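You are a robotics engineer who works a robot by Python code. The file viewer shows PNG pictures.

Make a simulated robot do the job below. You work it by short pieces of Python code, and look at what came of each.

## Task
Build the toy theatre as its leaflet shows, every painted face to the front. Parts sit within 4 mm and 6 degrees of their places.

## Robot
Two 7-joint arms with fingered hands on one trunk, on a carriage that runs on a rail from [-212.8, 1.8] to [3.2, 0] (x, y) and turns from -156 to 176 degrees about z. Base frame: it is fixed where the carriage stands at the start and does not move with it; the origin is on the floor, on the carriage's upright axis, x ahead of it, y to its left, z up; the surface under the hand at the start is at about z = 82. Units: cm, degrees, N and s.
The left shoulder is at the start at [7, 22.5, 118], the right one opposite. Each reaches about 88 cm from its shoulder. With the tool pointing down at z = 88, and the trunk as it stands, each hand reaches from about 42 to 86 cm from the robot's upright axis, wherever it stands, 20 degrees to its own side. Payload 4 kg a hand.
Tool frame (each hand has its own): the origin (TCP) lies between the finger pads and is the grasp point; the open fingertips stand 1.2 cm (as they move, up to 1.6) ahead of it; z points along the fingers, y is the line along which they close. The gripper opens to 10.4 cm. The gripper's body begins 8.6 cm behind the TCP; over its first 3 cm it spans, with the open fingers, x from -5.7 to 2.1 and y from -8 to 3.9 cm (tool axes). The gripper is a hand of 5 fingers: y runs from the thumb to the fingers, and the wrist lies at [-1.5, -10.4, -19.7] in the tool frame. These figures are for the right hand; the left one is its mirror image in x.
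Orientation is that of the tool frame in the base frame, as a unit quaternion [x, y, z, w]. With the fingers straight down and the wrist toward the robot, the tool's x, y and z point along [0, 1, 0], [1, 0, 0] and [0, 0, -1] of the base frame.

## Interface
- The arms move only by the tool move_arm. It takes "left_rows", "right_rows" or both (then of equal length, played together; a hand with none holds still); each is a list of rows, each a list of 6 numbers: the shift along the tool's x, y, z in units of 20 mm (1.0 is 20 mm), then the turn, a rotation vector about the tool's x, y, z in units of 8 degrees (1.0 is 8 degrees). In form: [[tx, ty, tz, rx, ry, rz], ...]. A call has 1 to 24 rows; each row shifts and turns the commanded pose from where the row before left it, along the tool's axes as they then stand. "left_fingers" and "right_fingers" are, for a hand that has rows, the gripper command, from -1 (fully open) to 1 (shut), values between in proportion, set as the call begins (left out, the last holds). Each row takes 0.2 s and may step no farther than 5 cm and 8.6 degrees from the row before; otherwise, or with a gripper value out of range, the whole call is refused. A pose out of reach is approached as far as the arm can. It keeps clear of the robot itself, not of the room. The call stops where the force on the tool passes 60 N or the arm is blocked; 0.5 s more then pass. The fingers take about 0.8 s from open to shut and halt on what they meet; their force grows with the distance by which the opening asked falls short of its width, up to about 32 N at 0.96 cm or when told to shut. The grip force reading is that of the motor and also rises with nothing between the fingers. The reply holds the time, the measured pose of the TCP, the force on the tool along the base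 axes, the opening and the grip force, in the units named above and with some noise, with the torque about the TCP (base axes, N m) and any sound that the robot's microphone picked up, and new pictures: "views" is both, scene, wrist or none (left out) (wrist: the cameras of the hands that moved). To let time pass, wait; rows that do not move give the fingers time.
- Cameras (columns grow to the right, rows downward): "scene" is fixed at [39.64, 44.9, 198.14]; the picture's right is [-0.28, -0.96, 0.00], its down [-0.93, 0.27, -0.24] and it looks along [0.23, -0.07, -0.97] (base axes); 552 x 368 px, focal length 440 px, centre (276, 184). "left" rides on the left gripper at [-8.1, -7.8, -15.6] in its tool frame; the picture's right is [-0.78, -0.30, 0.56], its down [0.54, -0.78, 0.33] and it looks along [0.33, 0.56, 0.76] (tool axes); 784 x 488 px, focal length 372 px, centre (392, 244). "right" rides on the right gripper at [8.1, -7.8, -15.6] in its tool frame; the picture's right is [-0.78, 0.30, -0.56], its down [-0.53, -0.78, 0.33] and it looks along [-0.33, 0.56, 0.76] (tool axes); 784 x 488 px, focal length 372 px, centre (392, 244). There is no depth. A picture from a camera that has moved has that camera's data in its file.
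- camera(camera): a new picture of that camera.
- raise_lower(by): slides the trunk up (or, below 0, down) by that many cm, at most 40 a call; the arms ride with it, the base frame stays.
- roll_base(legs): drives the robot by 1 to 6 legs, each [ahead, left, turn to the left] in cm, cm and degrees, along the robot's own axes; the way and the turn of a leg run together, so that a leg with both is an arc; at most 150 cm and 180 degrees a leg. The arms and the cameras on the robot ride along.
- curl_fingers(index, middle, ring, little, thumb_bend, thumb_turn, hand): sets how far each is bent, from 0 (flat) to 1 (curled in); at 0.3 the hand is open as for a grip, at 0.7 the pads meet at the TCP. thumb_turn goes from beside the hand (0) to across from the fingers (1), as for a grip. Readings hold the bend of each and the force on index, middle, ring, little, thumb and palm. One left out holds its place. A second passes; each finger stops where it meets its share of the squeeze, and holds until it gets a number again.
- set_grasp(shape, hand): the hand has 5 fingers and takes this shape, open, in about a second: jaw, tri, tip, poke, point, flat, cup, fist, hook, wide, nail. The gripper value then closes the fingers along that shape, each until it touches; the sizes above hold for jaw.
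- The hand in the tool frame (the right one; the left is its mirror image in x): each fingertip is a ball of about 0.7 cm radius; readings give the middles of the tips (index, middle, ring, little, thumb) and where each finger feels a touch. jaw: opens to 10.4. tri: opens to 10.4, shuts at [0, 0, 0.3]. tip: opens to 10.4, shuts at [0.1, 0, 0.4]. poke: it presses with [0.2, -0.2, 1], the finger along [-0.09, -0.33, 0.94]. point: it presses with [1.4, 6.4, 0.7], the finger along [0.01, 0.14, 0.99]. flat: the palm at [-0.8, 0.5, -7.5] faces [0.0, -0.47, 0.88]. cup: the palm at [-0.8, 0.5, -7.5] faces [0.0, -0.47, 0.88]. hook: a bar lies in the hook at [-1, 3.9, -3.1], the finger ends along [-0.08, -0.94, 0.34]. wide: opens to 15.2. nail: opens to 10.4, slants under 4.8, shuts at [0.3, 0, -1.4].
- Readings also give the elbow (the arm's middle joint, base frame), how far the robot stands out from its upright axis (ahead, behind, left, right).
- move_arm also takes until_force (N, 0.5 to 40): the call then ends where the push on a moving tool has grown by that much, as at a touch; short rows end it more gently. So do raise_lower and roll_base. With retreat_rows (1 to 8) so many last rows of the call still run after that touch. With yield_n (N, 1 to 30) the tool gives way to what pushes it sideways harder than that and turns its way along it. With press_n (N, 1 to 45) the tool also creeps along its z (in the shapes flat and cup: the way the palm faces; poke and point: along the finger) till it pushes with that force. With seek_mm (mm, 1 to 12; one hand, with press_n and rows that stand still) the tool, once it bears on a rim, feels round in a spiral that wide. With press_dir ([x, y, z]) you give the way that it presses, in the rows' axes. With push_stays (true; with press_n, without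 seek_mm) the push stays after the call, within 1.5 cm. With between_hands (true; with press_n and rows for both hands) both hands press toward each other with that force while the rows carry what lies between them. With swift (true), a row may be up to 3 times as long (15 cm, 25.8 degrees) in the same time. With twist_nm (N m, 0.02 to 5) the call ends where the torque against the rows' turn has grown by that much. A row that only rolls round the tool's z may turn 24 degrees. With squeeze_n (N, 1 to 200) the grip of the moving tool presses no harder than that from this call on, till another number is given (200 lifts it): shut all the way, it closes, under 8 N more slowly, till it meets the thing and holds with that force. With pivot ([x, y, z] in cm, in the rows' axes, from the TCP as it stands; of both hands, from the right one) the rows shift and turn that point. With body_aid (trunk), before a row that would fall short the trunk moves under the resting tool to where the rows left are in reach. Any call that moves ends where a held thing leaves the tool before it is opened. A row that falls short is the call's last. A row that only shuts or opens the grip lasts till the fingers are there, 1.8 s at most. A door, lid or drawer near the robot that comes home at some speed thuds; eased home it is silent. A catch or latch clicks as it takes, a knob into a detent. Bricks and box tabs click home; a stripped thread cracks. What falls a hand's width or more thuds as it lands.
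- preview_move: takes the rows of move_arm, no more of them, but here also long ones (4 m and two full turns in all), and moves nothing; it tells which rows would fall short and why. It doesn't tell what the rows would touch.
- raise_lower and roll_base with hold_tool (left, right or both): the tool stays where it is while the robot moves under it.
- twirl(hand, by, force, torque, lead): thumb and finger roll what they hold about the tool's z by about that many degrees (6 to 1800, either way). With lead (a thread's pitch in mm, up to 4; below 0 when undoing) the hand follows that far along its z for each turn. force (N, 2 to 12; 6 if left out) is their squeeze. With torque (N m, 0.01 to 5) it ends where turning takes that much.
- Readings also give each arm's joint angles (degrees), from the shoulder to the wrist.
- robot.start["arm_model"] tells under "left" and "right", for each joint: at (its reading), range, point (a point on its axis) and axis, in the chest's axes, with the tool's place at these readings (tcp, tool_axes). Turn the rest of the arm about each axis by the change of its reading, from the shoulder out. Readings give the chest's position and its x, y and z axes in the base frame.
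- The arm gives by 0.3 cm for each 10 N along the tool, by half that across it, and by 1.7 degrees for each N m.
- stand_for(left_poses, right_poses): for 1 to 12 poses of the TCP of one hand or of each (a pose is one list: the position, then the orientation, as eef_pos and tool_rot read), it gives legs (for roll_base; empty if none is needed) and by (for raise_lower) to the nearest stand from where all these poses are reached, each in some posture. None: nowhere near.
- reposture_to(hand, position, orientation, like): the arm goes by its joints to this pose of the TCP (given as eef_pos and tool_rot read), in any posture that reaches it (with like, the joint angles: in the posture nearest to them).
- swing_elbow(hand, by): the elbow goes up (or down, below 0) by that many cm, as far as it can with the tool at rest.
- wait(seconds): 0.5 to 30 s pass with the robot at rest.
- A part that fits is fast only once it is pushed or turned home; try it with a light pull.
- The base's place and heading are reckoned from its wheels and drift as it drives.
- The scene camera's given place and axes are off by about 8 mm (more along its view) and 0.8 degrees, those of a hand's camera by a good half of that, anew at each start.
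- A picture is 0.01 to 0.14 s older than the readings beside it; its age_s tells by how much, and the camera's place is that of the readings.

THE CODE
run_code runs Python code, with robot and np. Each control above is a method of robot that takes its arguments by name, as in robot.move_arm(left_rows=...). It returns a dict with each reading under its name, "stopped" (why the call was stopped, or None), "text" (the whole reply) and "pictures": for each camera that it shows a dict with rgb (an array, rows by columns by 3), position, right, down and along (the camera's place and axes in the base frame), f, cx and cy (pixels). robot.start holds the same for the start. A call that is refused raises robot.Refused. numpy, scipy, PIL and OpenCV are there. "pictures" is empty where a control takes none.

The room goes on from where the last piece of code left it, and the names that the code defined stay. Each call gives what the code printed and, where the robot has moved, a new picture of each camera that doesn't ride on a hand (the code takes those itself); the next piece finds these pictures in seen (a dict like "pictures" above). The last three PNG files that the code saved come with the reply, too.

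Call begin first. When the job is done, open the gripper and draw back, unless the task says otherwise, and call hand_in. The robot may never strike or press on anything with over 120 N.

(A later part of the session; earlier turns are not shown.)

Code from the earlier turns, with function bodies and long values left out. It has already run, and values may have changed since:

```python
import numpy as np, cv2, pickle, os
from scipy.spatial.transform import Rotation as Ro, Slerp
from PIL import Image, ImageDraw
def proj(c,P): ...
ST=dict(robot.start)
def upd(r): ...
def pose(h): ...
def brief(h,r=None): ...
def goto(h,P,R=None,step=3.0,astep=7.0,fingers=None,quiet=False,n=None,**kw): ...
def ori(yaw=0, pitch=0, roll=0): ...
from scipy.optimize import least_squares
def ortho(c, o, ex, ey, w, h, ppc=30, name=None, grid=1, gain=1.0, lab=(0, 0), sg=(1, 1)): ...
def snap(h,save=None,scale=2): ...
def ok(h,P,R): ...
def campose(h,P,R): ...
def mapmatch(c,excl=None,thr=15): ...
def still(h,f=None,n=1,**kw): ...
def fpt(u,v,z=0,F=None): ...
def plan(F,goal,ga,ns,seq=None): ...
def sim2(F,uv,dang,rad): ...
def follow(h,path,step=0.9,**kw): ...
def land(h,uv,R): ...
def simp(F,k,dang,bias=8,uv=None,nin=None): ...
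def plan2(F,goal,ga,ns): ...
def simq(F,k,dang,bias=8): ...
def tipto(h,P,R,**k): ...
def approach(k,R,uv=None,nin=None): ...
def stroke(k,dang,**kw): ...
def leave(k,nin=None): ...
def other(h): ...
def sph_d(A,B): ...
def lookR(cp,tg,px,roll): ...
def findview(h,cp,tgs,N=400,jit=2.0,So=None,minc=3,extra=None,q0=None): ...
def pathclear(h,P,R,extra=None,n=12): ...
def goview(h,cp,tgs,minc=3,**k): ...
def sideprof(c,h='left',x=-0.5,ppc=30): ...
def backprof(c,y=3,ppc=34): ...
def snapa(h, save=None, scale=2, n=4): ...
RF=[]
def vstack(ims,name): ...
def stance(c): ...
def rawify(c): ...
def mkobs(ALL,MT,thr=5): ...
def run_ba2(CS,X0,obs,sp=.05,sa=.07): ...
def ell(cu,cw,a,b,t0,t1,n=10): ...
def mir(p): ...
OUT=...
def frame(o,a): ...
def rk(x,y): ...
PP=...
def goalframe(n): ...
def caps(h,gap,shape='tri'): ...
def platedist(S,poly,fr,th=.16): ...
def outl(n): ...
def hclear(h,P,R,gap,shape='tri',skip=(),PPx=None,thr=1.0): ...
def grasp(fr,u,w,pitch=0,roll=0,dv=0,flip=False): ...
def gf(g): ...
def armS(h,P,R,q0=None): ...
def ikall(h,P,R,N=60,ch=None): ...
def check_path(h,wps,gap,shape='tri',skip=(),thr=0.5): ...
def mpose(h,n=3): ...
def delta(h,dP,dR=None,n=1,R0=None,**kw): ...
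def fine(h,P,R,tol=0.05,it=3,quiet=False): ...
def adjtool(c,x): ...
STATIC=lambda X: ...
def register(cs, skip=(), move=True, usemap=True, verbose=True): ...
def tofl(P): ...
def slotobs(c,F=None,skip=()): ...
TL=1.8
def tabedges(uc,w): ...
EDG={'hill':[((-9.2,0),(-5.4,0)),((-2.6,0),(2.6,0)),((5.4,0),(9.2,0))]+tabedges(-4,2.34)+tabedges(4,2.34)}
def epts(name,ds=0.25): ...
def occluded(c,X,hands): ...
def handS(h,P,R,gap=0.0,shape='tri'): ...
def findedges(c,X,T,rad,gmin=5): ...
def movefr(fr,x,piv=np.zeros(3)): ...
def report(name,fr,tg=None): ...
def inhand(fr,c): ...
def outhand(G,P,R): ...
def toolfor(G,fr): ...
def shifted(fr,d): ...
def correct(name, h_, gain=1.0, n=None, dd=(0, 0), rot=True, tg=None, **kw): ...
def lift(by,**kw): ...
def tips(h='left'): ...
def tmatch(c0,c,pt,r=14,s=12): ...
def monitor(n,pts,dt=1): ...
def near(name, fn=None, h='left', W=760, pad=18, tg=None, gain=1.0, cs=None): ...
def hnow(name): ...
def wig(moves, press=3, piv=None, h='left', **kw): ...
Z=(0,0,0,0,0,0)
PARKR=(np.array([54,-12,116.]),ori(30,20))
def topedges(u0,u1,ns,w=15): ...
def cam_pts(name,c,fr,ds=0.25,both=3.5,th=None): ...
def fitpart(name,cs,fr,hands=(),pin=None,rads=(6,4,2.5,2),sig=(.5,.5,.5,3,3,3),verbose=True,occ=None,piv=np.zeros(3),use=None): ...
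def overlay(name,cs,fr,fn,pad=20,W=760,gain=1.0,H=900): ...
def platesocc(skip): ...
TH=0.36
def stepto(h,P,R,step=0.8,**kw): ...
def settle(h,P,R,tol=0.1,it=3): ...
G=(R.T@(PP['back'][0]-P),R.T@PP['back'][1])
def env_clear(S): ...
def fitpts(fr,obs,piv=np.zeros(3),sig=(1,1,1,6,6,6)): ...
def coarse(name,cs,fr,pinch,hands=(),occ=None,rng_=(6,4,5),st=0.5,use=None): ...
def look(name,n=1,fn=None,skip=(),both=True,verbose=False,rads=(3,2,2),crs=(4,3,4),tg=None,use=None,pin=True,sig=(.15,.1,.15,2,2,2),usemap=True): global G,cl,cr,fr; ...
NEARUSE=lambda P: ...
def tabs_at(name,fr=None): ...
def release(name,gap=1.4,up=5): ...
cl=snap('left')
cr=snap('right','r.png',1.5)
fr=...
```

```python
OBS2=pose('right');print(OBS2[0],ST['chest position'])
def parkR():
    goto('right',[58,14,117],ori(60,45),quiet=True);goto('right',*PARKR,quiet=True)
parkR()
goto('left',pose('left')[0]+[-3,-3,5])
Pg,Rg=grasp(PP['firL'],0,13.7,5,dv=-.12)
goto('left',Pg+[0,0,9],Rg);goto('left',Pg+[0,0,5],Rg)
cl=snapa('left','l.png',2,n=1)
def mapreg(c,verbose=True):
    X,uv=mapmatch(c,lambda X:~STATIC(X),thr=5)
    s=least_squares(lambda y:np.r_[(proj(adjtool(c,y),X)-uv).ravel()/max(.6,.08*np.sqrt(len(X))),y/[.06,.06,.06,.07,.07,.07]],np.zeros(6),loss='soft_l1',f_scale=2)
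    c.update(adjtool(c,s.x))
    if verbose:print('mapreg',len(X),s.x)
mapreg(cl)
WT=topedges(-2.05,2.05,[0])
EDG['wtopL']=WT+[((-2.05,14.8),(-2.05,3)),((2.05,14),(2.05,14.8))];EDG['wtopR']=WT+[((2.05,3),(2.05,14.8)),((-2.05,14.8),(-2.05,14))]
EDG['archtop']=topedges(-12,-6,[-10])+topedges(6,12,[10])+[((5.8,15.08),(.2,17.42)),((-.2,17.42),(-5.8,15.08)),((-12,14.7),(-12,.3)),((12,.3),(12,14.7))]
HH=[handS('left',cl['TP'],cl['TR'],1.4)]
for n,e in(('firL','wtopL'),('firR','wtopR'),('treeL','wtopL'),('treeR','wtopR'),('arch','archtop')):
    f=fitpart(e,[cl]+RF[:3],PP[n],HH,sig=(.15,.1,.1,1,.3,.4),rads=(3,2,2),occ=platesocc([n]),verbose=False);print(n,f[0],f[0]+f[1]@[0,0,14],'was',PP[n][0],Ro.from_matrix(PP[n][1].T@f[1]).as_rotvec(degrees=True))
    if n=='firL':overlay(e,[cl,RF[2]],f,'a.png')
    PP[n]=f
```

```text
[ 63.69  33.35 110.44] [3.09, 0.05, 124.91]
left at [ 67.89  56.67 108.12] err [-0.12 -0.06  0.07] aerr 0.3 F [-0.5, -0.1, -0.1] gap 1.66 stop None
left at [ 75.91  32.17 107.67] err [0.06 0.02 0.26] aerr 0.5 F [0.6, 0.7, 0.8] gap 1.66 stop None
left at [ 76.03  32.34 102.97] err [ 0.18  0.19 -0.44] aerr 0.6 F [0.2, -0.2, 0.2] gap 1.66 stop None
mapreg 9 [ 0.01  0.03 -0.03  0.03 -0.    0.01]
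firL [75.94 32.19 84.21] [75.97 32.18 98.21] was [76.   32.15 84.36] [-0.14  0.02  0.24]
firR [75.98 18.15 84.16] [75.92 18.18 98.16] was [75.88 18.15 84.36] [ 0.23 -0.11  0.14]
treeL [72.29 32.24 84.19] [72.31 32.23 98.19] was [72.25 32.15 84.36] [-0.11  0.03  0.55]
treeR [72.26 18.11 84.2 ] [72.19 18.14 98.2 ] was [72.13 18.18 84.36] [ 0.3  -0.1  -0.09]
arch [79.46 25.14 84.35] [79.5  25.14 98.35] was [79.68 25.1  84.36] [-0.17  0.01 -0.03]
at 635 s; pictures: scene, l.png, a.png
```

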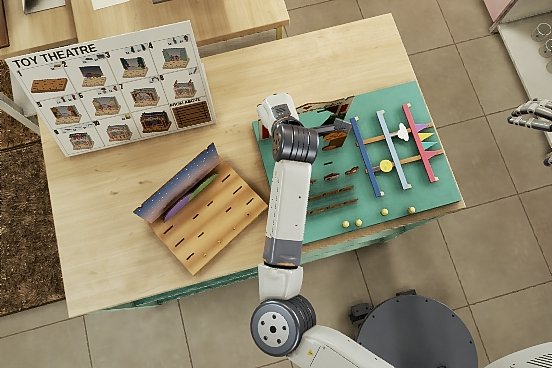

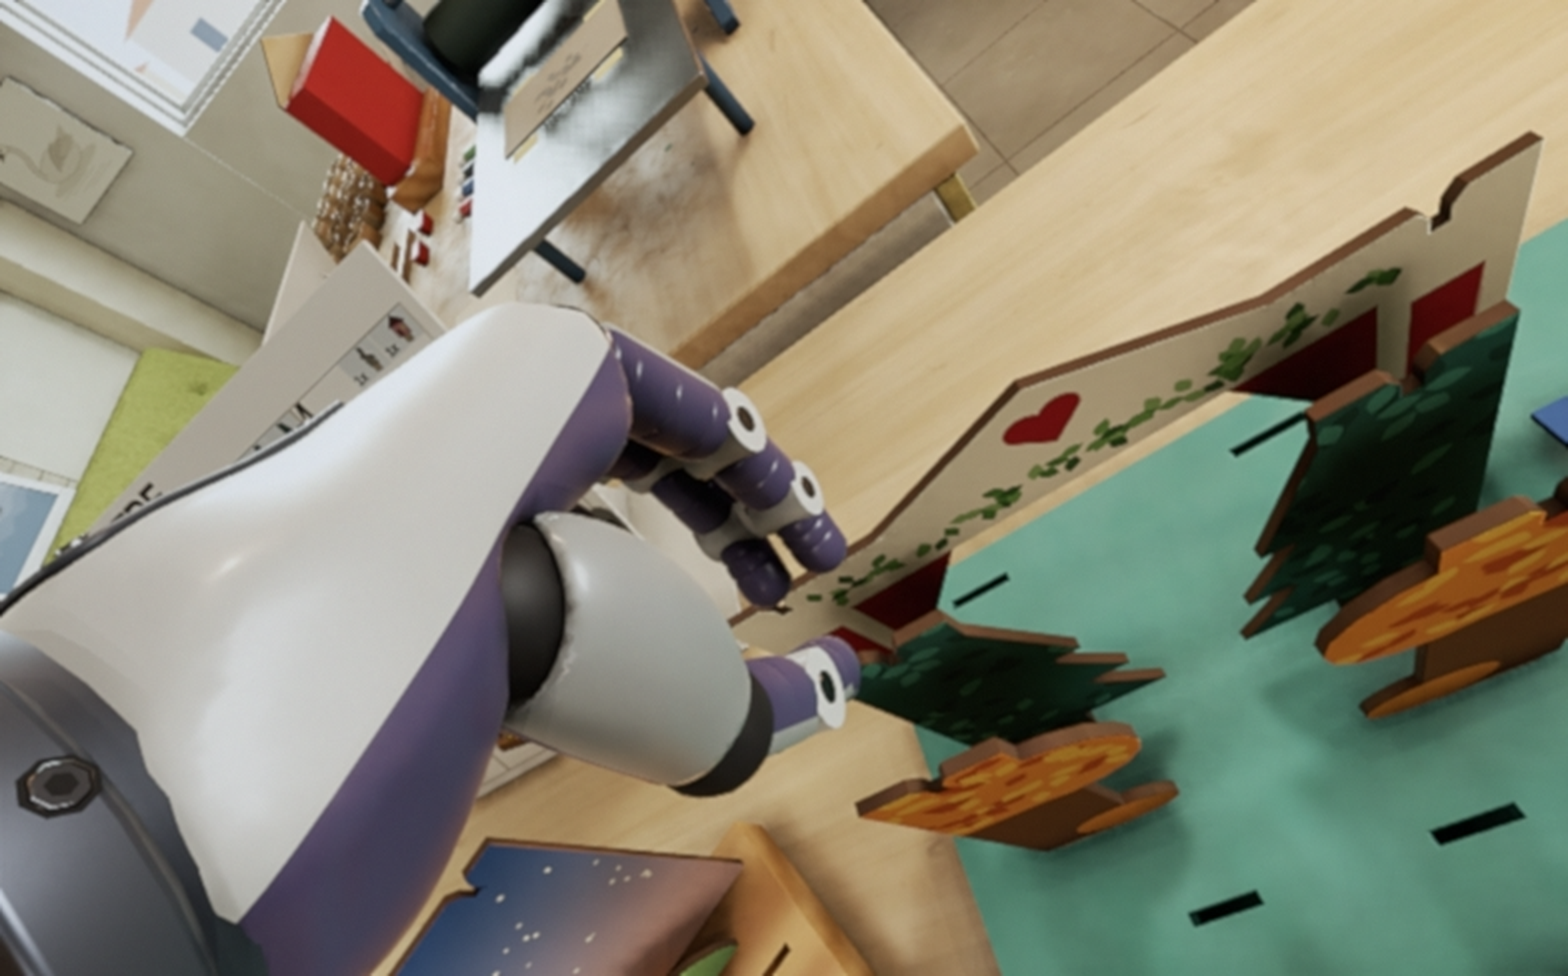

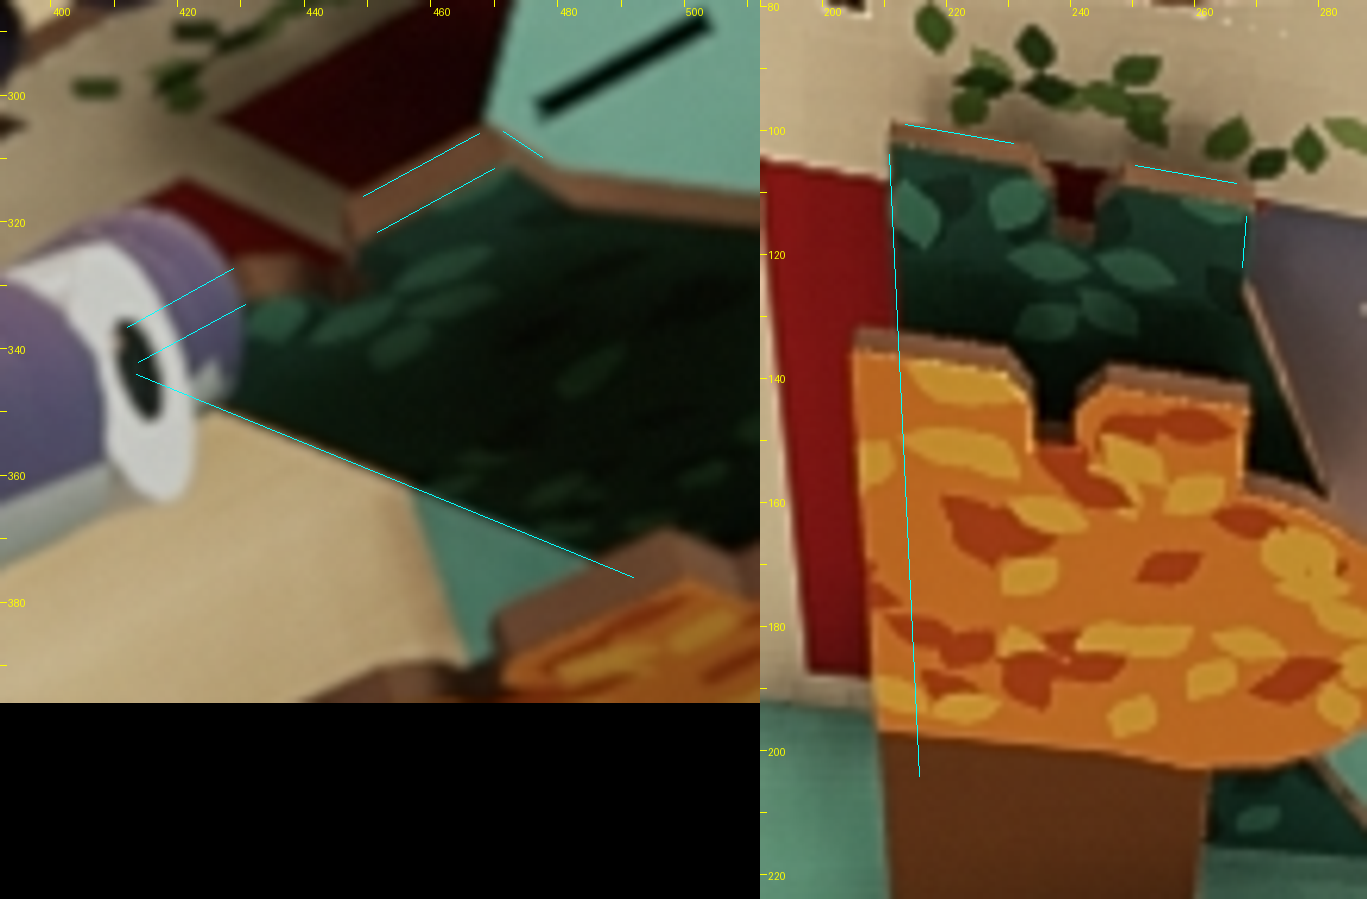

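```python
RZ=84.2
PP['arch']=frame([79.6,25.14,RZ],-0.3)
for n,(x,y) in dict(firL=(75.96,32.18),firR=(75.93,18.16),treeL=(72.3,32.2),treeR=(72.2,18.14)).items():PP[n]=frame([x,y,RZ],-0.3)
for n in('rabbit','mush','house','fox','rail1','rail2'):PP[n]=(np.r_[PP[n][0][:2],RZ],PP[n][1])
def pick(name,u,w,pitch=5,roll=0,dv=0,gap=1.1,app=2.8,sq=200,up=2.6,fn='a.png'):
    global G
    Pg,Rg=grasp(PP[name],u,w,pitch,roll,dv)
    print('clearance',check_path('left',[(Pg+[0,0,app],Rg),(Pg,Rg)],gap,ST['left_shape']))
    if abs(ST['left_finger_gap']-gap)>.3: still('left',gf(gap),4)
    stepto('left',Pg+[0,0,app],Rg);settle('left',Pg+[0,0,app],Rg,tol=.09,it=4)
    r=lift(Pg[2]-pose('left')[0][2],until_force=3);brief('left');print(pose('left')[0]-Pg)
    if r['stopped'] or max(r['left_finger forces'])>1: print('TOUCH');snap('left',fn);return False
    r=still('left',1,4,squeeze_n=sq);r=still('left',None,2);brief('left');tips()
    P,R=mpose('left',1);o,M=PP[name];pin=P+R@[0,0,.35];G=(R.T@(o+M[:,1]*((pin-o)@M[:,1])-P),R.T@M)
    if r['left_finger forces'][4]<3: print('NO GRIP');snap('left',fn);return False
    r=lift(up,until_force=6);brief('left');snap('left',fn,1.5)
    return not r['stopped']
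pick('firL',0,13.7,5,dv=-.15)
```

```text
clearance {'firL': (0.29, [0.9, 1.3, 0.4], [75.8, 32.2, 99.4]), 'arch': (0.32, [1.0, 2.7, -1.0], [75.8, 32.2, 98.2]), 'treeL': (0.25, [-0.2, -2.2, -1.6], [75.8, 32.2, 98.2])}
settled err [-0.04 -0.04  0.06]
left pos [75.73 32.16 98.19] F [-0.3, -0.5, -0.4] M [0.02, -0.01, 0.04] gap 1.02 ff [0.0, 0.0, 0.1, 0.0, 0.0, 0.1] stop None
[-0.05 -0.02 -0.06]
left pos [75.73 32.16 98.15] F [0.5, -0.4, 0.4] M [0.0, 0.0, -0.03] gap 0.01 ff [13.9, 16.5, 0.0, 0.0, 30.3, 0.0] stop None
643.8 [[-0.96, 0.76, 0.34], [0.85, 0.64, 0.42]] [-0.04, -0.6, 0.22] [[-0.92, 0.26, 0.22], [0.73, 0.22, 0.25], None, None, [-0.07, -0.26, 0.22]] [13.9, 16.5, 0.0, 0.0, 30.3, 0.0] [0.7, 0.7, 1.0, 1.0, 0.7, 1.0]
left pos [ 75.78  32.14 100.89] F [0.6, -0.7, -0.4] M [-0.03, -0.02, 0.0] gap 0.01 ff [14.5, 15.9, 0.0, 0.0, 30.8, 0.0] stop None
at 647 s; pictures: scene, a.png
```

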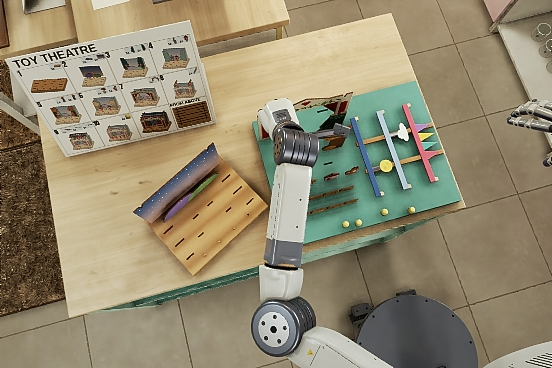

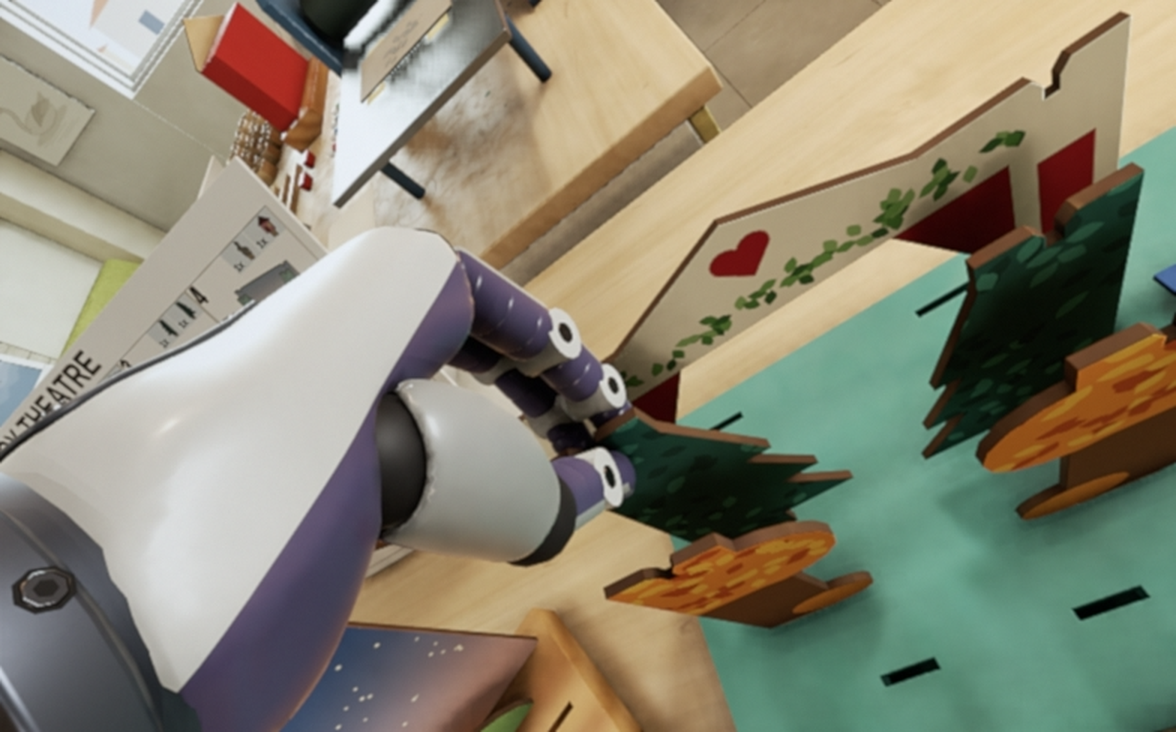

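```python
def trunk_to(z,keep=True):
    dz=z-ST['chest position'][2]
    if abs(dz)>0.7: upd(robot.raise_lower(by=float(dz),**({'hold_tool':'both'} if keep else {})))
def carry(name,hh=7,zc=119,dv=0):
    P,R=pose('left');r=delta('left',[0,0,zc-P[2]],n=12,until_force=5);brief('left')
    if r['stopped']:return False
    P1,R1=toolfor(G,shifted(goalframe(name),[0,dv,TL+hh]))
    if not ok('left',np.r_[P1[:2],zc],R1):return False
    goto('left',np.r_[P1[:2],zc],R1,step=1.8,astep=3,quiet=True);r=goto('left',P1,R1,step=1.2,until_force=None) if False else goto('left',P1,R1,step=1.2)
    return True
def observe(TG,cp=(50,22,109)):
    if goview('right',cp,TG,jit=2.5,minc=3): print('observer',campose('right',*pose('right'))[0])
carry('firL',7,dv=-.6)
observe([fpt(u,2.25,z) for u in(-13,13) for z in(0,22)]+[fpt(8,-7,0)])
cl=snapa('left',n=1);cr=snap('right');register([cl,cr])
HH=[handS('left',cl['TP'],cl['TR'])];pinch=cl['TP']+cl['TR']@[0,0,.35]
EDG['firL']=WT+[((-2.05,14.8),(-2.05,.2))]+tabedges(0,2.94)
fr=coarse('firL',[cl,cr],outhand(G,cl['TP'],cl['TR']),pinch,HH,platesocc(['firL']),(5,4,5))
fr=fitpart('firL',[cl,cr],fr,HH,pin=pinch,sig=(.15,.1,.15,2,2,2),rads=(3,2,2),piv=(0,0,13.7));report('firL',fr);overlay('firL',[cl,cr],fr,'a.png',pad=50)
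def pview(c,fr,u0,u1,w0,w1,ppc=45,gain=1.0):
    o,M=fr;return ortho(c,o+M@[u0,-TH/2,w1],M[:,0],-M[:,2],u1-u0,w1-w0,ppc,lab=(u0,w1),sg=(1,-1),gain=gain)
Image.fromarray(np.concatenate([pview(c,fr,-4,8,-3,16,gain=1.3) for c in(cl,cr)],1)).save('b.png')
```

```text
left pos [ 75.79  32.01 119.02] F [0.2, -0.2, -0.3] M [-0.01, 0.01, 0.01] gap 0.01 ff [13.8, 15.7, 0.0, 0.0, 30.1, 0.1] stop None
left at [ 61.79  66.12 107.24] err [-0.16  0.07  0.09] aerr 0.2 F [-0.4, 0.1, -0.3] gap 0.01 stop None
views 75 46
right at [ 58.5   31.52 102.49] err [0.05 0.17 0.31] aerr 0.5 F [-0.1, -0.1, 0.8] gap 10.19 stop None
observer [ 46.01  22.47 114.89]
reg: slots [5, 10] map [292, 84] rms [0.05, 0.12] floor d [ 0.02 -0.    0.    0.03] views [[0.08, -0.03, -0.0, -0.0, -0.07, 0.02], [-0.02, 0.06, -0.03, 0.04, -0.09, -0.06]]
  left n 42 per edge {1: -0.1, 2: 0.1, 3: -0.9, 4: -0.0, 5: 1.6, 101: 0.0}
  right n 49 per edge {1: 0.3, 2: -0.1, 3: -0.2, 4: -0.0, 5: -0.2}
firL tab tip du,dv,h [-1.26 -0.55  7.09] tilt(u) roll(v) yaw [0.64 3.92 2.  ]
at 666 s; pictures: scene, a.png, b.png
```

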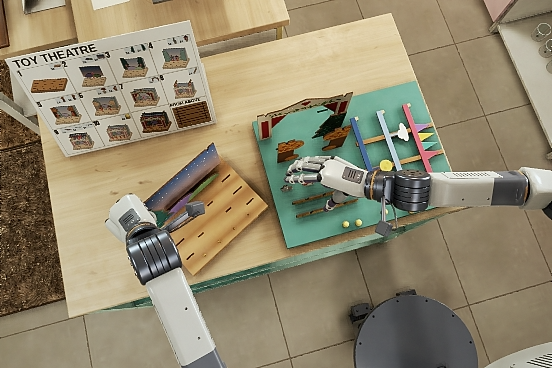

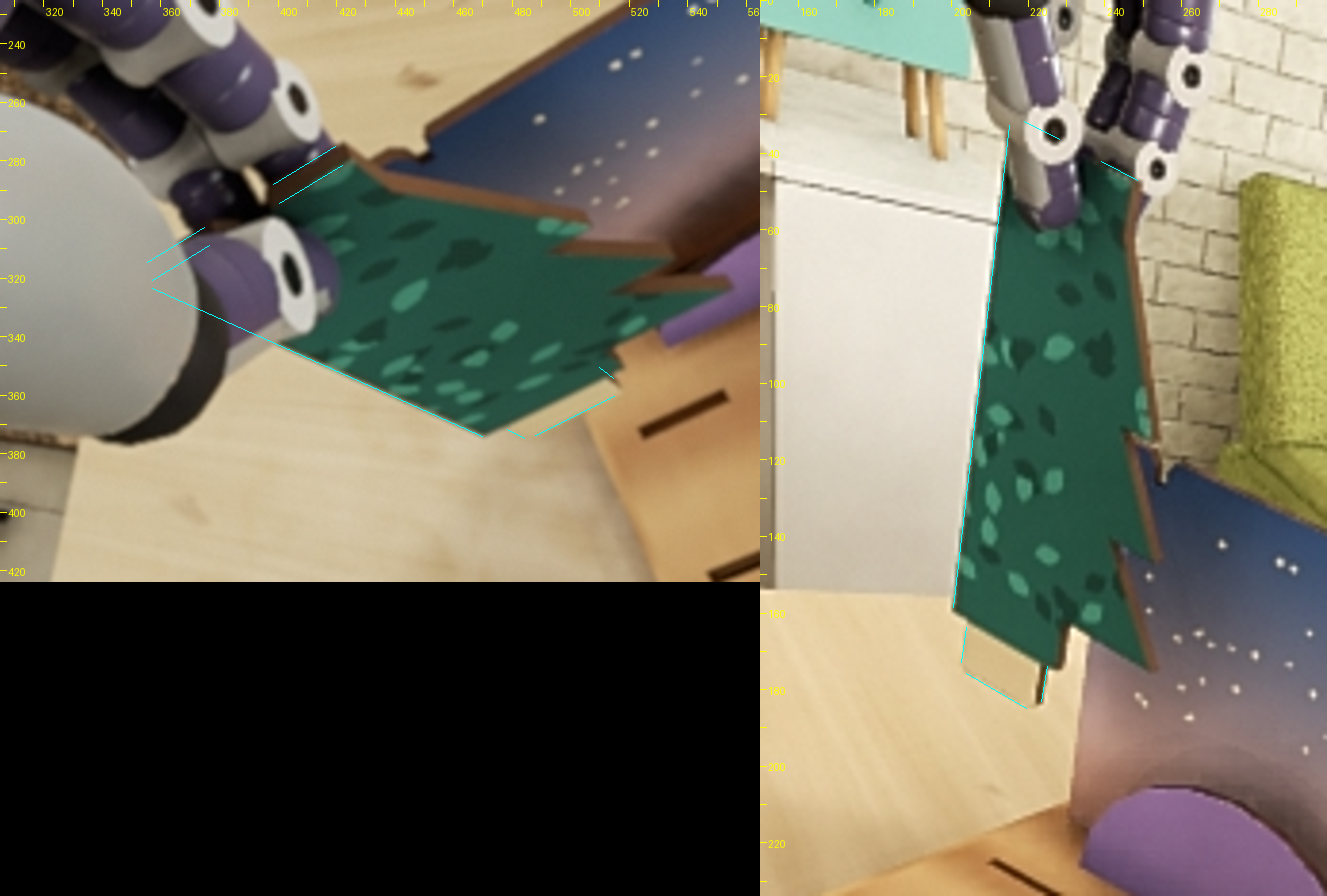

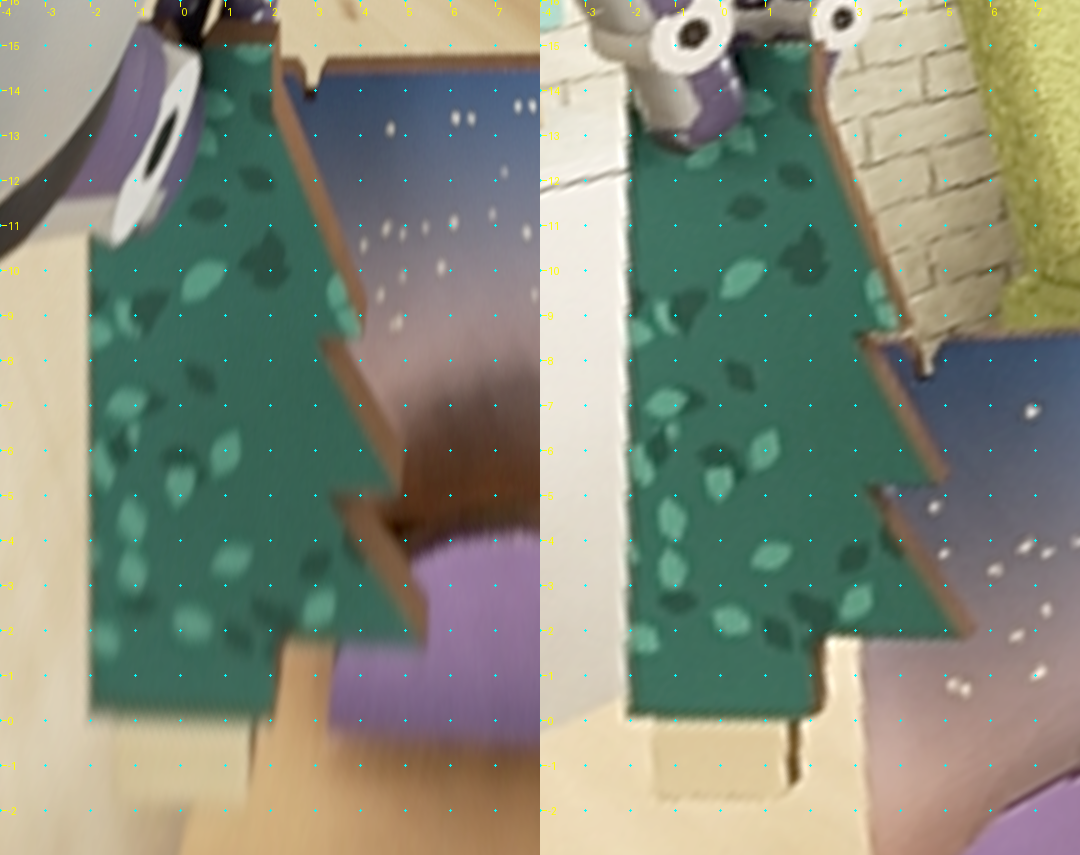

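```python
def polyedges(pts,trim=.2):
    E=[]
    for a,b in zip(pts,pts[1:]):
        a=np.array(a,float);b=np.array(b,float);t=(b-a)/np.linalg.norm(b-a);E.append((tuple(a+t*trim),tuple(b-t*trim)))
    return E
def mirE(E): return [((-e[1][0],e[1][1]),(-e[0][0],e[0][1]),*e[2:]) for e in E]
EDG['firL']=WT+[((-2.05,14.8),(-2.05,.2)),((-1.8,0),(1.8,0),'p')]+polyedges([(2.02,0),(2.02,1.78),(5.45,1.78),(3.3,5.12),(4.8,5.12),(3.05,8.47),(4.05,8.47),(2.02,13.6)],.3)+tabedges(0,2.94)
EDG['firR']=mirE(EDG['firL'])
OUT['firL']=[(-2.05,0),(2.05,0),(2.05,1.8),(5.5,1.8),(3.3,5.1),(4.8,5.1),(3.05,8.5),(4.1,8.5),(2.05,13.6),(2.05,15),(-2.05,15)];OUT['firR']=mir(OUT['firL'])
def hover(name,hs,dv=0,**k):
    for h_ in hs:
        correct(name,h_,dd=(0,dv));b,a=look(name,use=NEARUSE if h_<2 else None,**k)
def setdown(name,dv=.22,tries=6,utol=.08,fn='b.png',**k):
    for i in range(tries):
        correct(name,0.45,gain=0.85,dd=(0,dv));b,a=look(name,use=NEARUSE,crs=(2,2,3),**k);T=tabs_at(name)*[1,np.sign(dv),1]
        if abs(b[0])<utol and T[:,1].min()>abs(dv)-.14 and T[:,1].max()<abs(dv)+.14 and abs(a[1])<.7 and abs(a[2])<1:break
    r=lift(-b[2]-0.1,until_force=1.5);brief('left')
    look(name,use=NEARUSE,crs=(2,2,3),**k);print(tabs_at(name));near(name,fn,cs=[cl,cr],gain=1.3)
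look('firL',verbose=True)
hover('firL',[6.5,3.5,1.5],dv=.1);overlay('firL',[cl,cr],fr,'a.png',pad=40)
setdown('firL')
```

```text
reg: slots [5, 10] map [276, 82] rms [0.06, 0.11] floor d [0.   0.01 0.   0.01] views [[0.08, -0.03, 0.0, 0.0, -0.07, 0.01], [-0.02, 0.05, -0.01, 0.03, -0.09, -0.08]]
  left n 170 per edge {1: -0.1, 2: -0.1, 3: 0.1, 4: -1.0, 5: -0.2, 6: 0.2, 7: -0.0, 8: -0.5, 9: 0.8, 10: -0.5, 11: -1.4, 12: 0.2, 13: 1.7, 101: -0.1, 106: 0.8, 108: 0.5, 110: 0.3}
  right n 134 per edge {1: 0.6, 2: -0.3, 3: -0.1, 4: -0.3, 5: 0.1, 6: -0.2, 7: -0.2, 8: -0.4, 9: -0.7, 10: -0.0, 11: -0.2, 12: -0.1, 13: -0.2}
firL tab tip du,dv,h [-1.17 -0.58  7.14] tilt(u) roll(v) yaw [0.64 3.95 1.42]
firL tab tip du,dv,h [0.04 0.03 6.48] tilt(u) roll(v) yaw [-0.04  0.02  0.34]
firL tab tip du,dv,h [0.12 0.05 3.53] tilt(u) roll(v) yaw [-0.31 -0.74 -0.78]
firL tab tip du,dv,h [0.77 0.03 1.54] tilt(u) roll(v) yaw [ 0.22 -2.34 -3.56]
firL tab tip du,dv,h [0.23 0.19 0.61] tilt(u) roll(v) yaw [ 0.28 -0.57 -1.03]
firL tab tip du,dv,h [-0.36  0.33  0.5 ] tilt(u) roll(v) yaw [-0.37  0.07  2.88]
firL tab tip du,dv,h [-0.08  0.31  0.41] tilt(u) roll(v) yaw [0.3  1.46 4.87]
firL tab tip du,dv,h [0.01 0.3  0.4 ] tilt(u) roll(v) yaw [0.28 0.03 0.24]
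left pos [ 62.72  66.61 100.21] F [1.1, 0.4, 0.2] M [0.02, 0.0, 0.0] gap 0.01 ff [14.4, 15.1, 0.0, 0.1, 30.3, 0.1] stop the force on the tool changed by as much as was asked; the commanded pose is now the measured one
firL tab tip du,dv,h [-0.02  0.23  0.03] tilt(u) roll(v) yaw [ 0.1   0.   -0.33]
[[-0.02  0.23  0.03]]
at 680 s; pictures: scene, a.png, b.png
```

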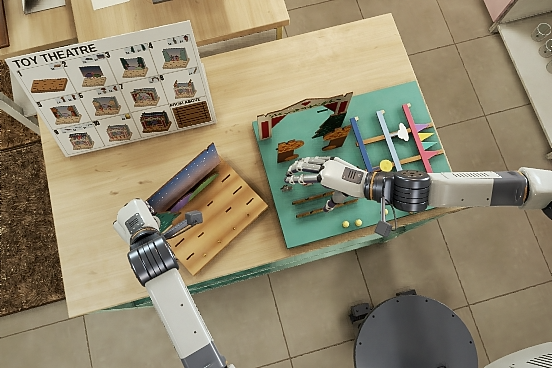

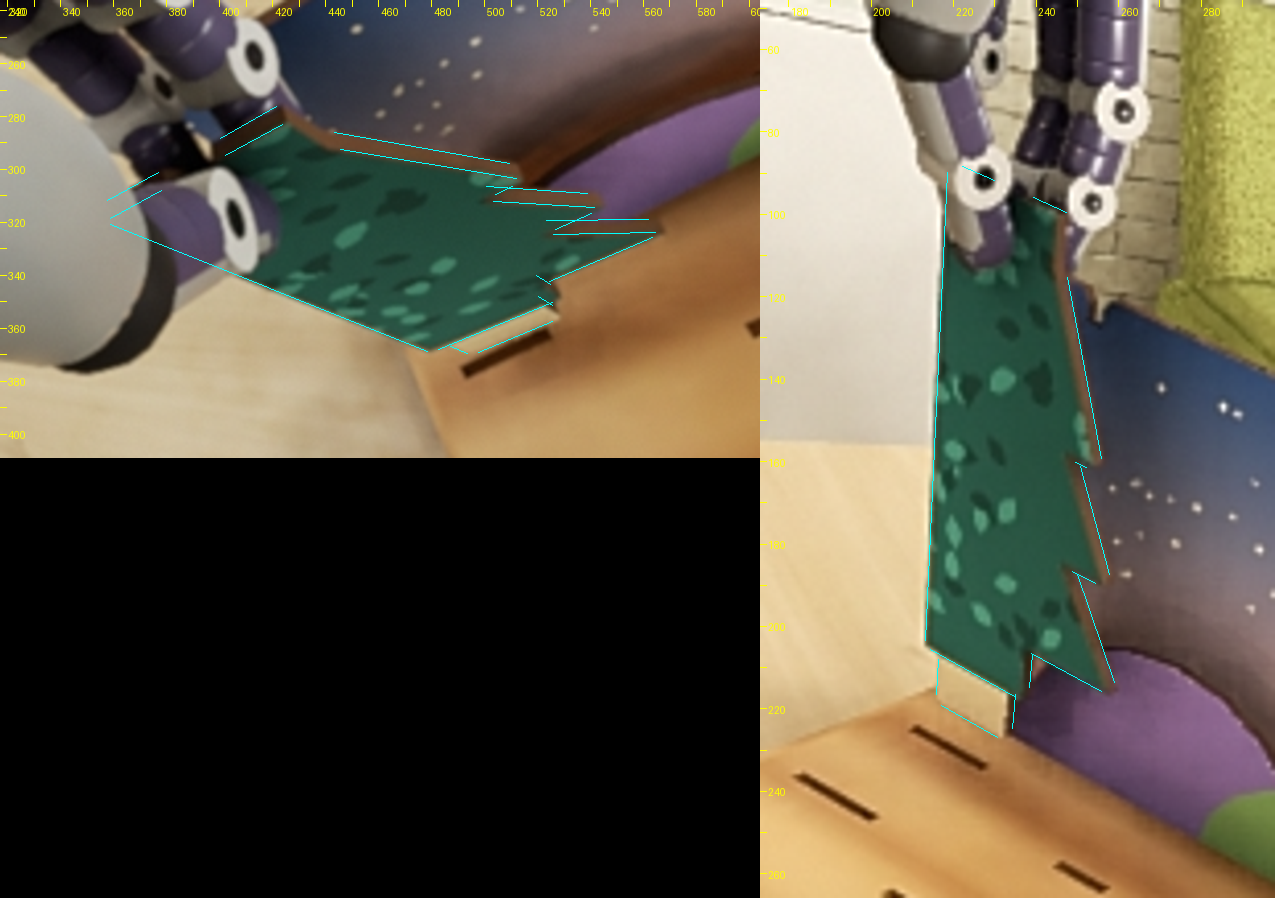

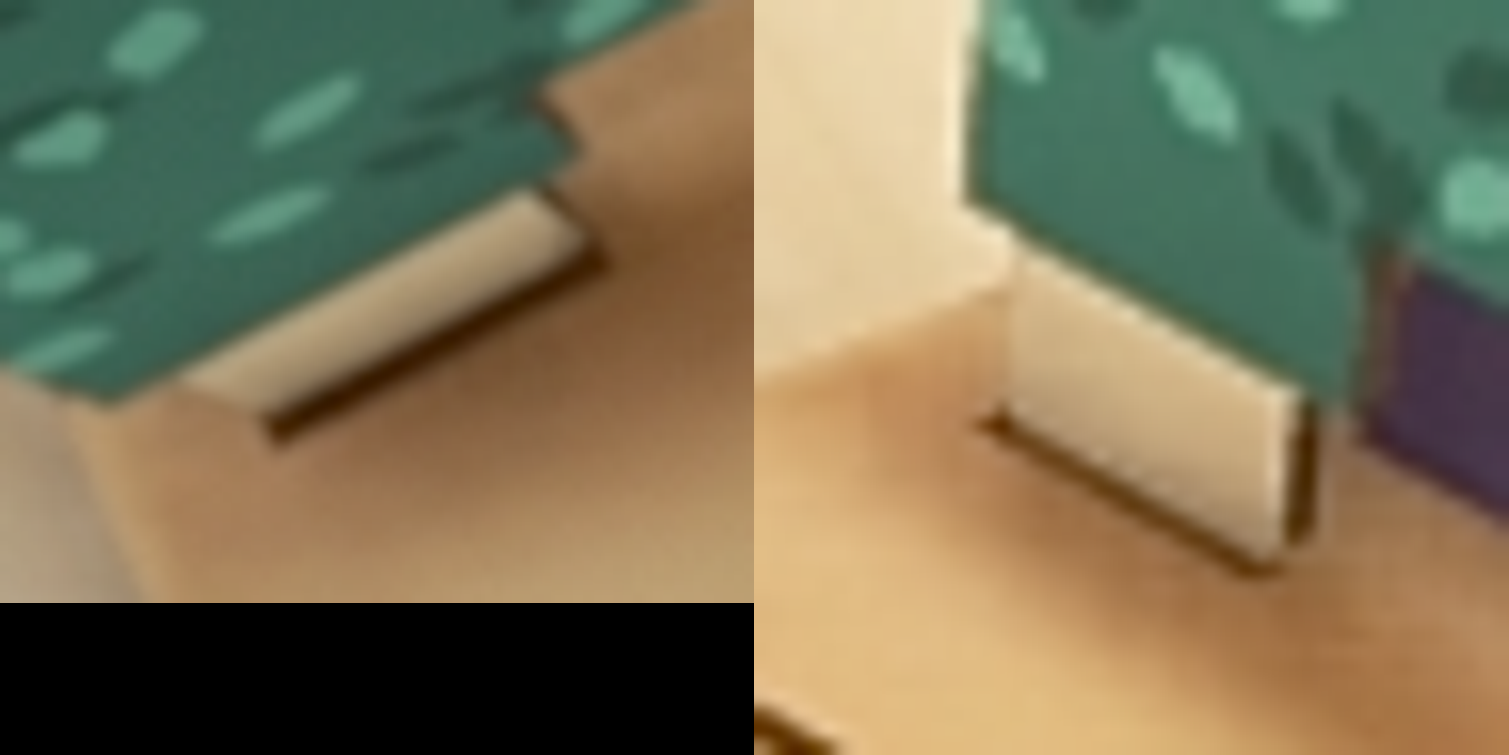

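```python
def sweep(name,extra=.12,fn='b.png',press=1,**k):
    b,a=report(name,fr);d=-(b[1]+np.sign(b[1])*extra);n=max(4,int(abs(d)/.045)+1)
    wig([(-b[0]/n,d/n,0,0,0,-a[2]/n)]*n+[Z]*4,press,fr[0]+fr[1]@[0,0,-TL])
    b,a=look(name,use=lambda P:P[:,2]>-.5,crs=(3,2,3),**k);near(name,fn,cs=[cl,cr],gain=1.3);return b[2]<-.15
def seat(name,fn='a.png',**k):
    b,a=report(name,fr);tp=tofl(cl['TP'])
    wig([(0,0,0,-a[0]/4,-a[1]/4,0)]*4+[Z]*10,3,fr[0]+fr[1]@[0,0,-TL])
    wig([Z]*5,4);b,a=look(name,use=lambda P:P[:,2]>.05,crs=(2,2,2),fn=fn,**k);return b[2]<-TL+.12
if sweep('firL'): print('seated',seat('firL'))
```

```text
firL tab tip du,dv,h [-0.02  0.23  0.03] tilt(u) roll(v) yaw [ 0.1   0.   -0.33]
moved [ 0.09 -0.47 -0.1 ] F [ 0.34 -0.04  0.36] M [ 0.02 -0.    0.  ] None
firL tab tip du,dv,h [-0.03  0.21  0.03] tilt(u) roll(v) yaw [ 1.28  0.25 -0.16]
at 683 s; pictures: scene, b.png
```

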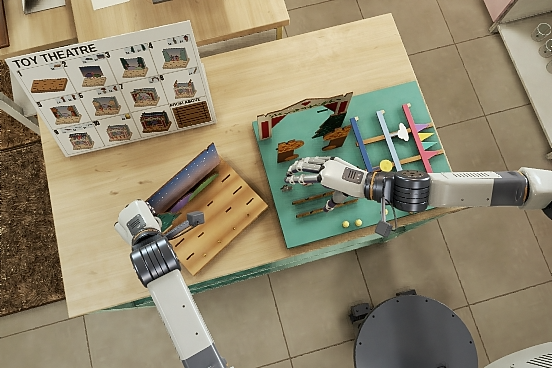

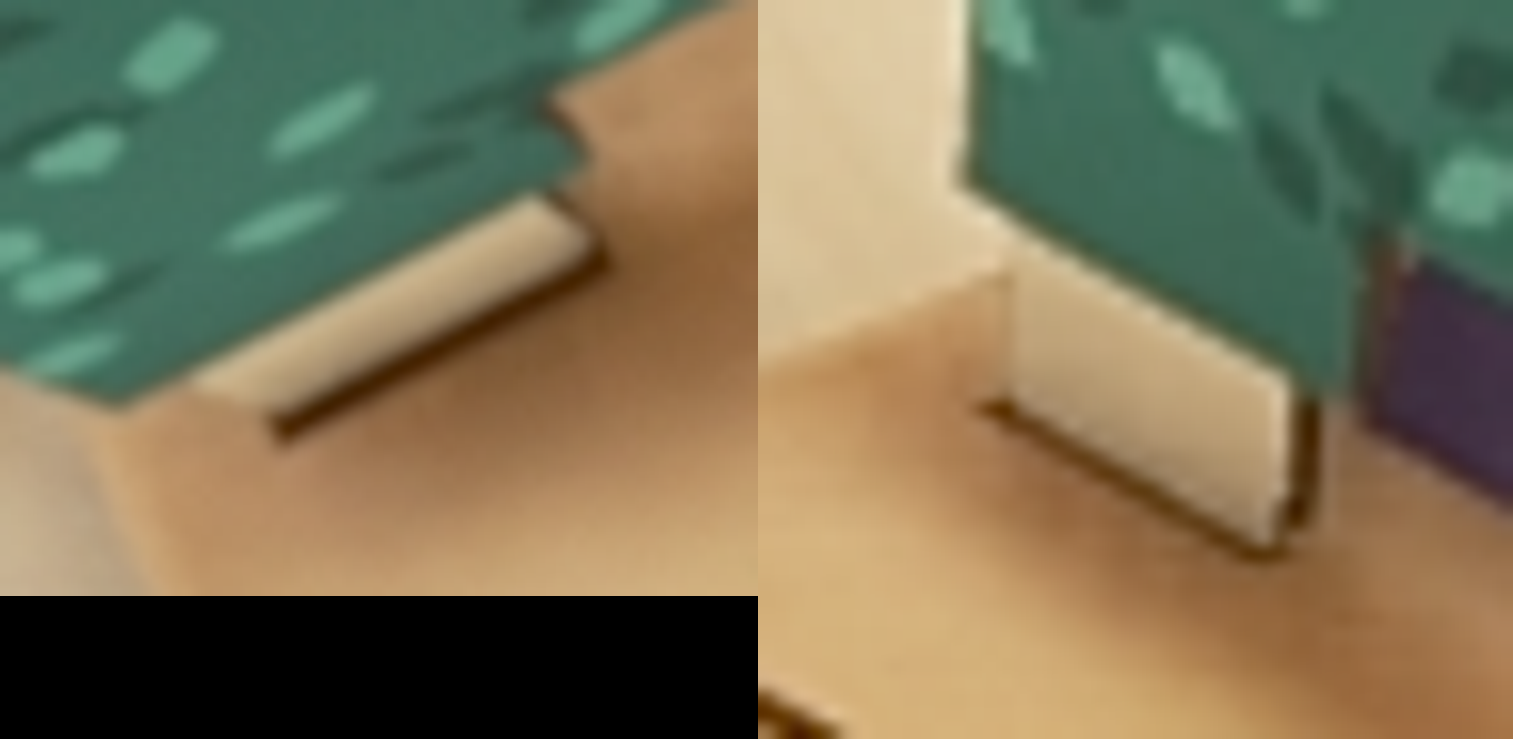

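```python
def urge(name,ang,du=0,dv=0,yaw=0,fn='b.png',press=1,**k):
    n=max(4,int(abs(ang)/.25)+1)
    wig([(du/n,dv/n,0,ang/n,0,yaw/n)]*n+[Z]*3,press,cl['TP']+cl['TR']@[0,0,.35])
    b,a=look(name,use=lambda P:P[:,2]>-.5,crs=(3,2,3),**k);near(name,fn,cs=[cl,cr],gain=1.3);return b[2]<-.15
if urge('firL',-1.6): print('seated',seat('firL'))
```

```text
moved [-0.    0.04  0.02] F [0.04 0.01 0.84] M [0.04 0.06 0.01] None
firL tab tip du,dv,h [ 0.3  -0.19  0.03] tilt(u) roll(v) yaw [-0.24 -1.02 -4.16]
at 685 s; pictures: scene, b.png
```

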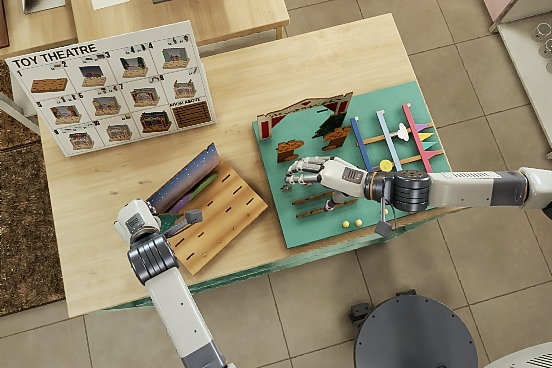

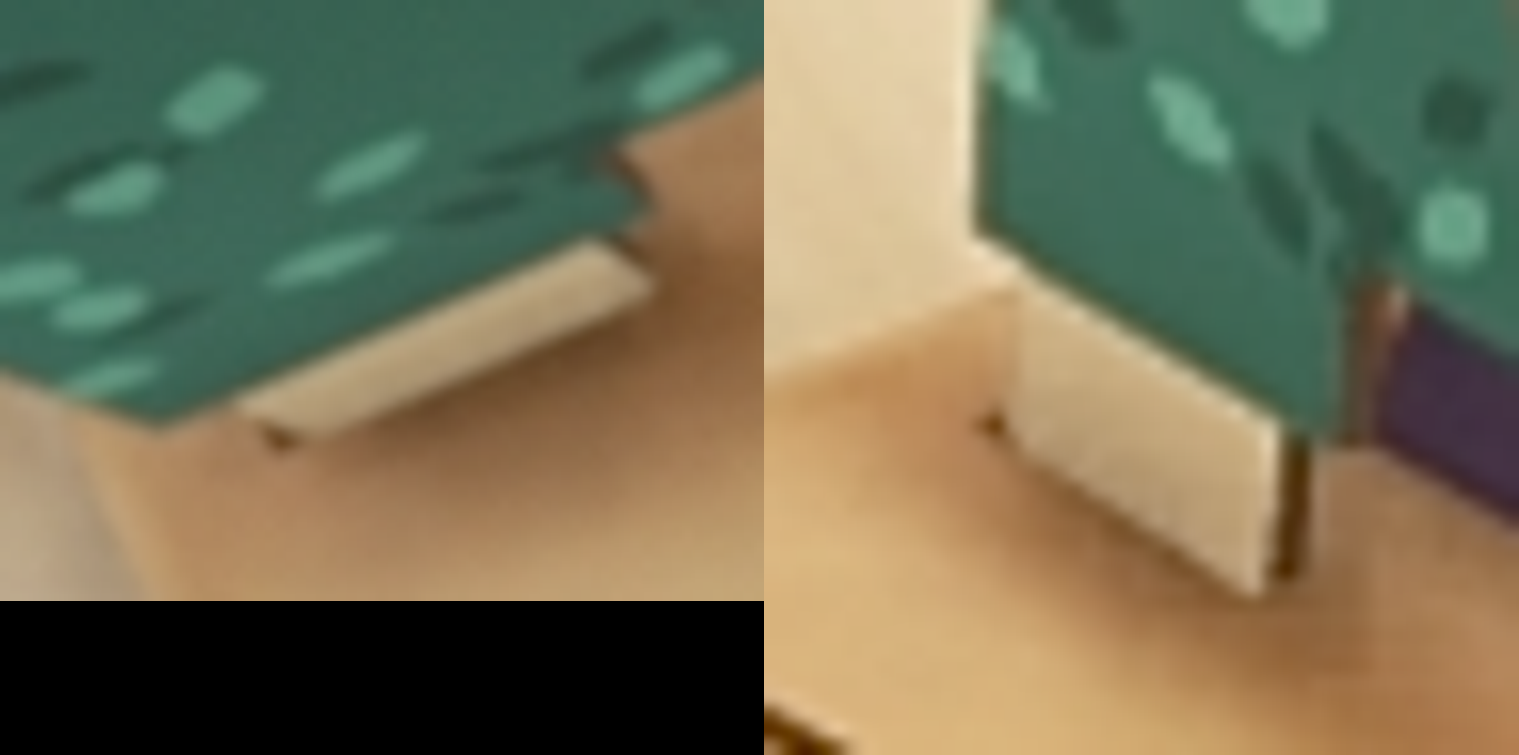

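```python
tips()
r=upd(robot.curl_fingers(hand='left',index=0.725,middle=0.718,thumb_bend=0.725));tips();print(r['stopped'])
lift(0.5);tips()
look('firL',use=NEARUSE,crs=(6,6,8),fn='a.png',sig=(.3,.2,.3,2,2,2))
monitor(8,[(470,340),(540,322),(410,320)],2)
```

```text
685.5 [[-1.05, 0.55, 0.25], [0.91, 0.6, 0.41]] [0.08, -0.68, 0.24] [[-0.93, 0.08, 0.26], [0.93, 0.24, 0.44], None, None, [-0.04, -0.19, 0.27]] [14.1, 15.2, 0.1, 0.1, 30.0, 0.0] [0.7, 0.7, 1.0, 1.0, 0.7, 1.0]
686.7 [[-0.55, 0.92, 0.38], [1.02, 0.89, 0.42]] [-0.09, -0.53, 0.19] [[-0.55, 0.35, 0.29], [1.0, 0.35, 0.3], None, None, [-0.11, -0.02, 0.35]] [5.5, 2.3, 0.0, 0.1, 8.4, 0.0] [0.68, 0.68, 1.0, 1.0, 0.7, 1.0]
None
687.6 [[-0.3, 0.04, 0.1], [0.9, 0.2, 0.06]] [0.24, -1.41, 0.34] [[-0.29, -0.5, 0.18], [0.87, -0.28, 0.13], None, None, [0.1, -0.9, 0.32]] [4.7, 2.3, 0.1, 0.0, 6.7, 0.1] [0.73, 0.72, 1.0, 1.0, 0.7, 1.0]
firL tab tip du,dv,h [-0.44  1.62  0.33] tilt(u) roll(v) yaw [ 5.82  0.83 -8.49]
690.2 [[11.3, -10.5], [14.1, -7.4], [-1.2, -6.8]] [18.1, 6.9, 0.1, 0.1, 20.5, 0.1]
692.2 [[12.7, -9.8], [14.1, -7.4], [-1.1, -7.0]] [17.9, 6.8, 0.0, 0.0, 20.5, 0.1]
694.2 [[12.0, -9.9], [14.4, -7.3], [-1.1, -7.0]] [17.9, 6.7, 0.0, 0.0, 20.4, 0.1]
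696.2 [[12.3, -10.1], [14.2, -7.4], [-1.1, -7.0]] [17.9, 6.7, 0.1, 0.0, 20.4, 0.0]
698.2 [[12.4, -10.0], [14.2, -7.3], [-1.1, -7.0]] [17.9, 6.7, 0.0, 0.0, 20.5, 0.1]
700.2 [[11.9, -9.9], [14.1, -7.4], [-1.1, -7.0]] [17.9, 6.6, 0.1, 0.0, 20.5, 0.1]
702.2 [[12.6, -9.9], [14.9, -7.3], [-1.1, -7.0]] [17.8, 6.7, 0.0, 0.0, 20.5, 0.1]
704.2 [[12.3, -9.9], [14.9, -7.3], [-1.1, -7.0]] [18.0, 6.8, 0.1, 0.0, 20.5, 0.1]
at 704 s; pictures: scene, a.png
```

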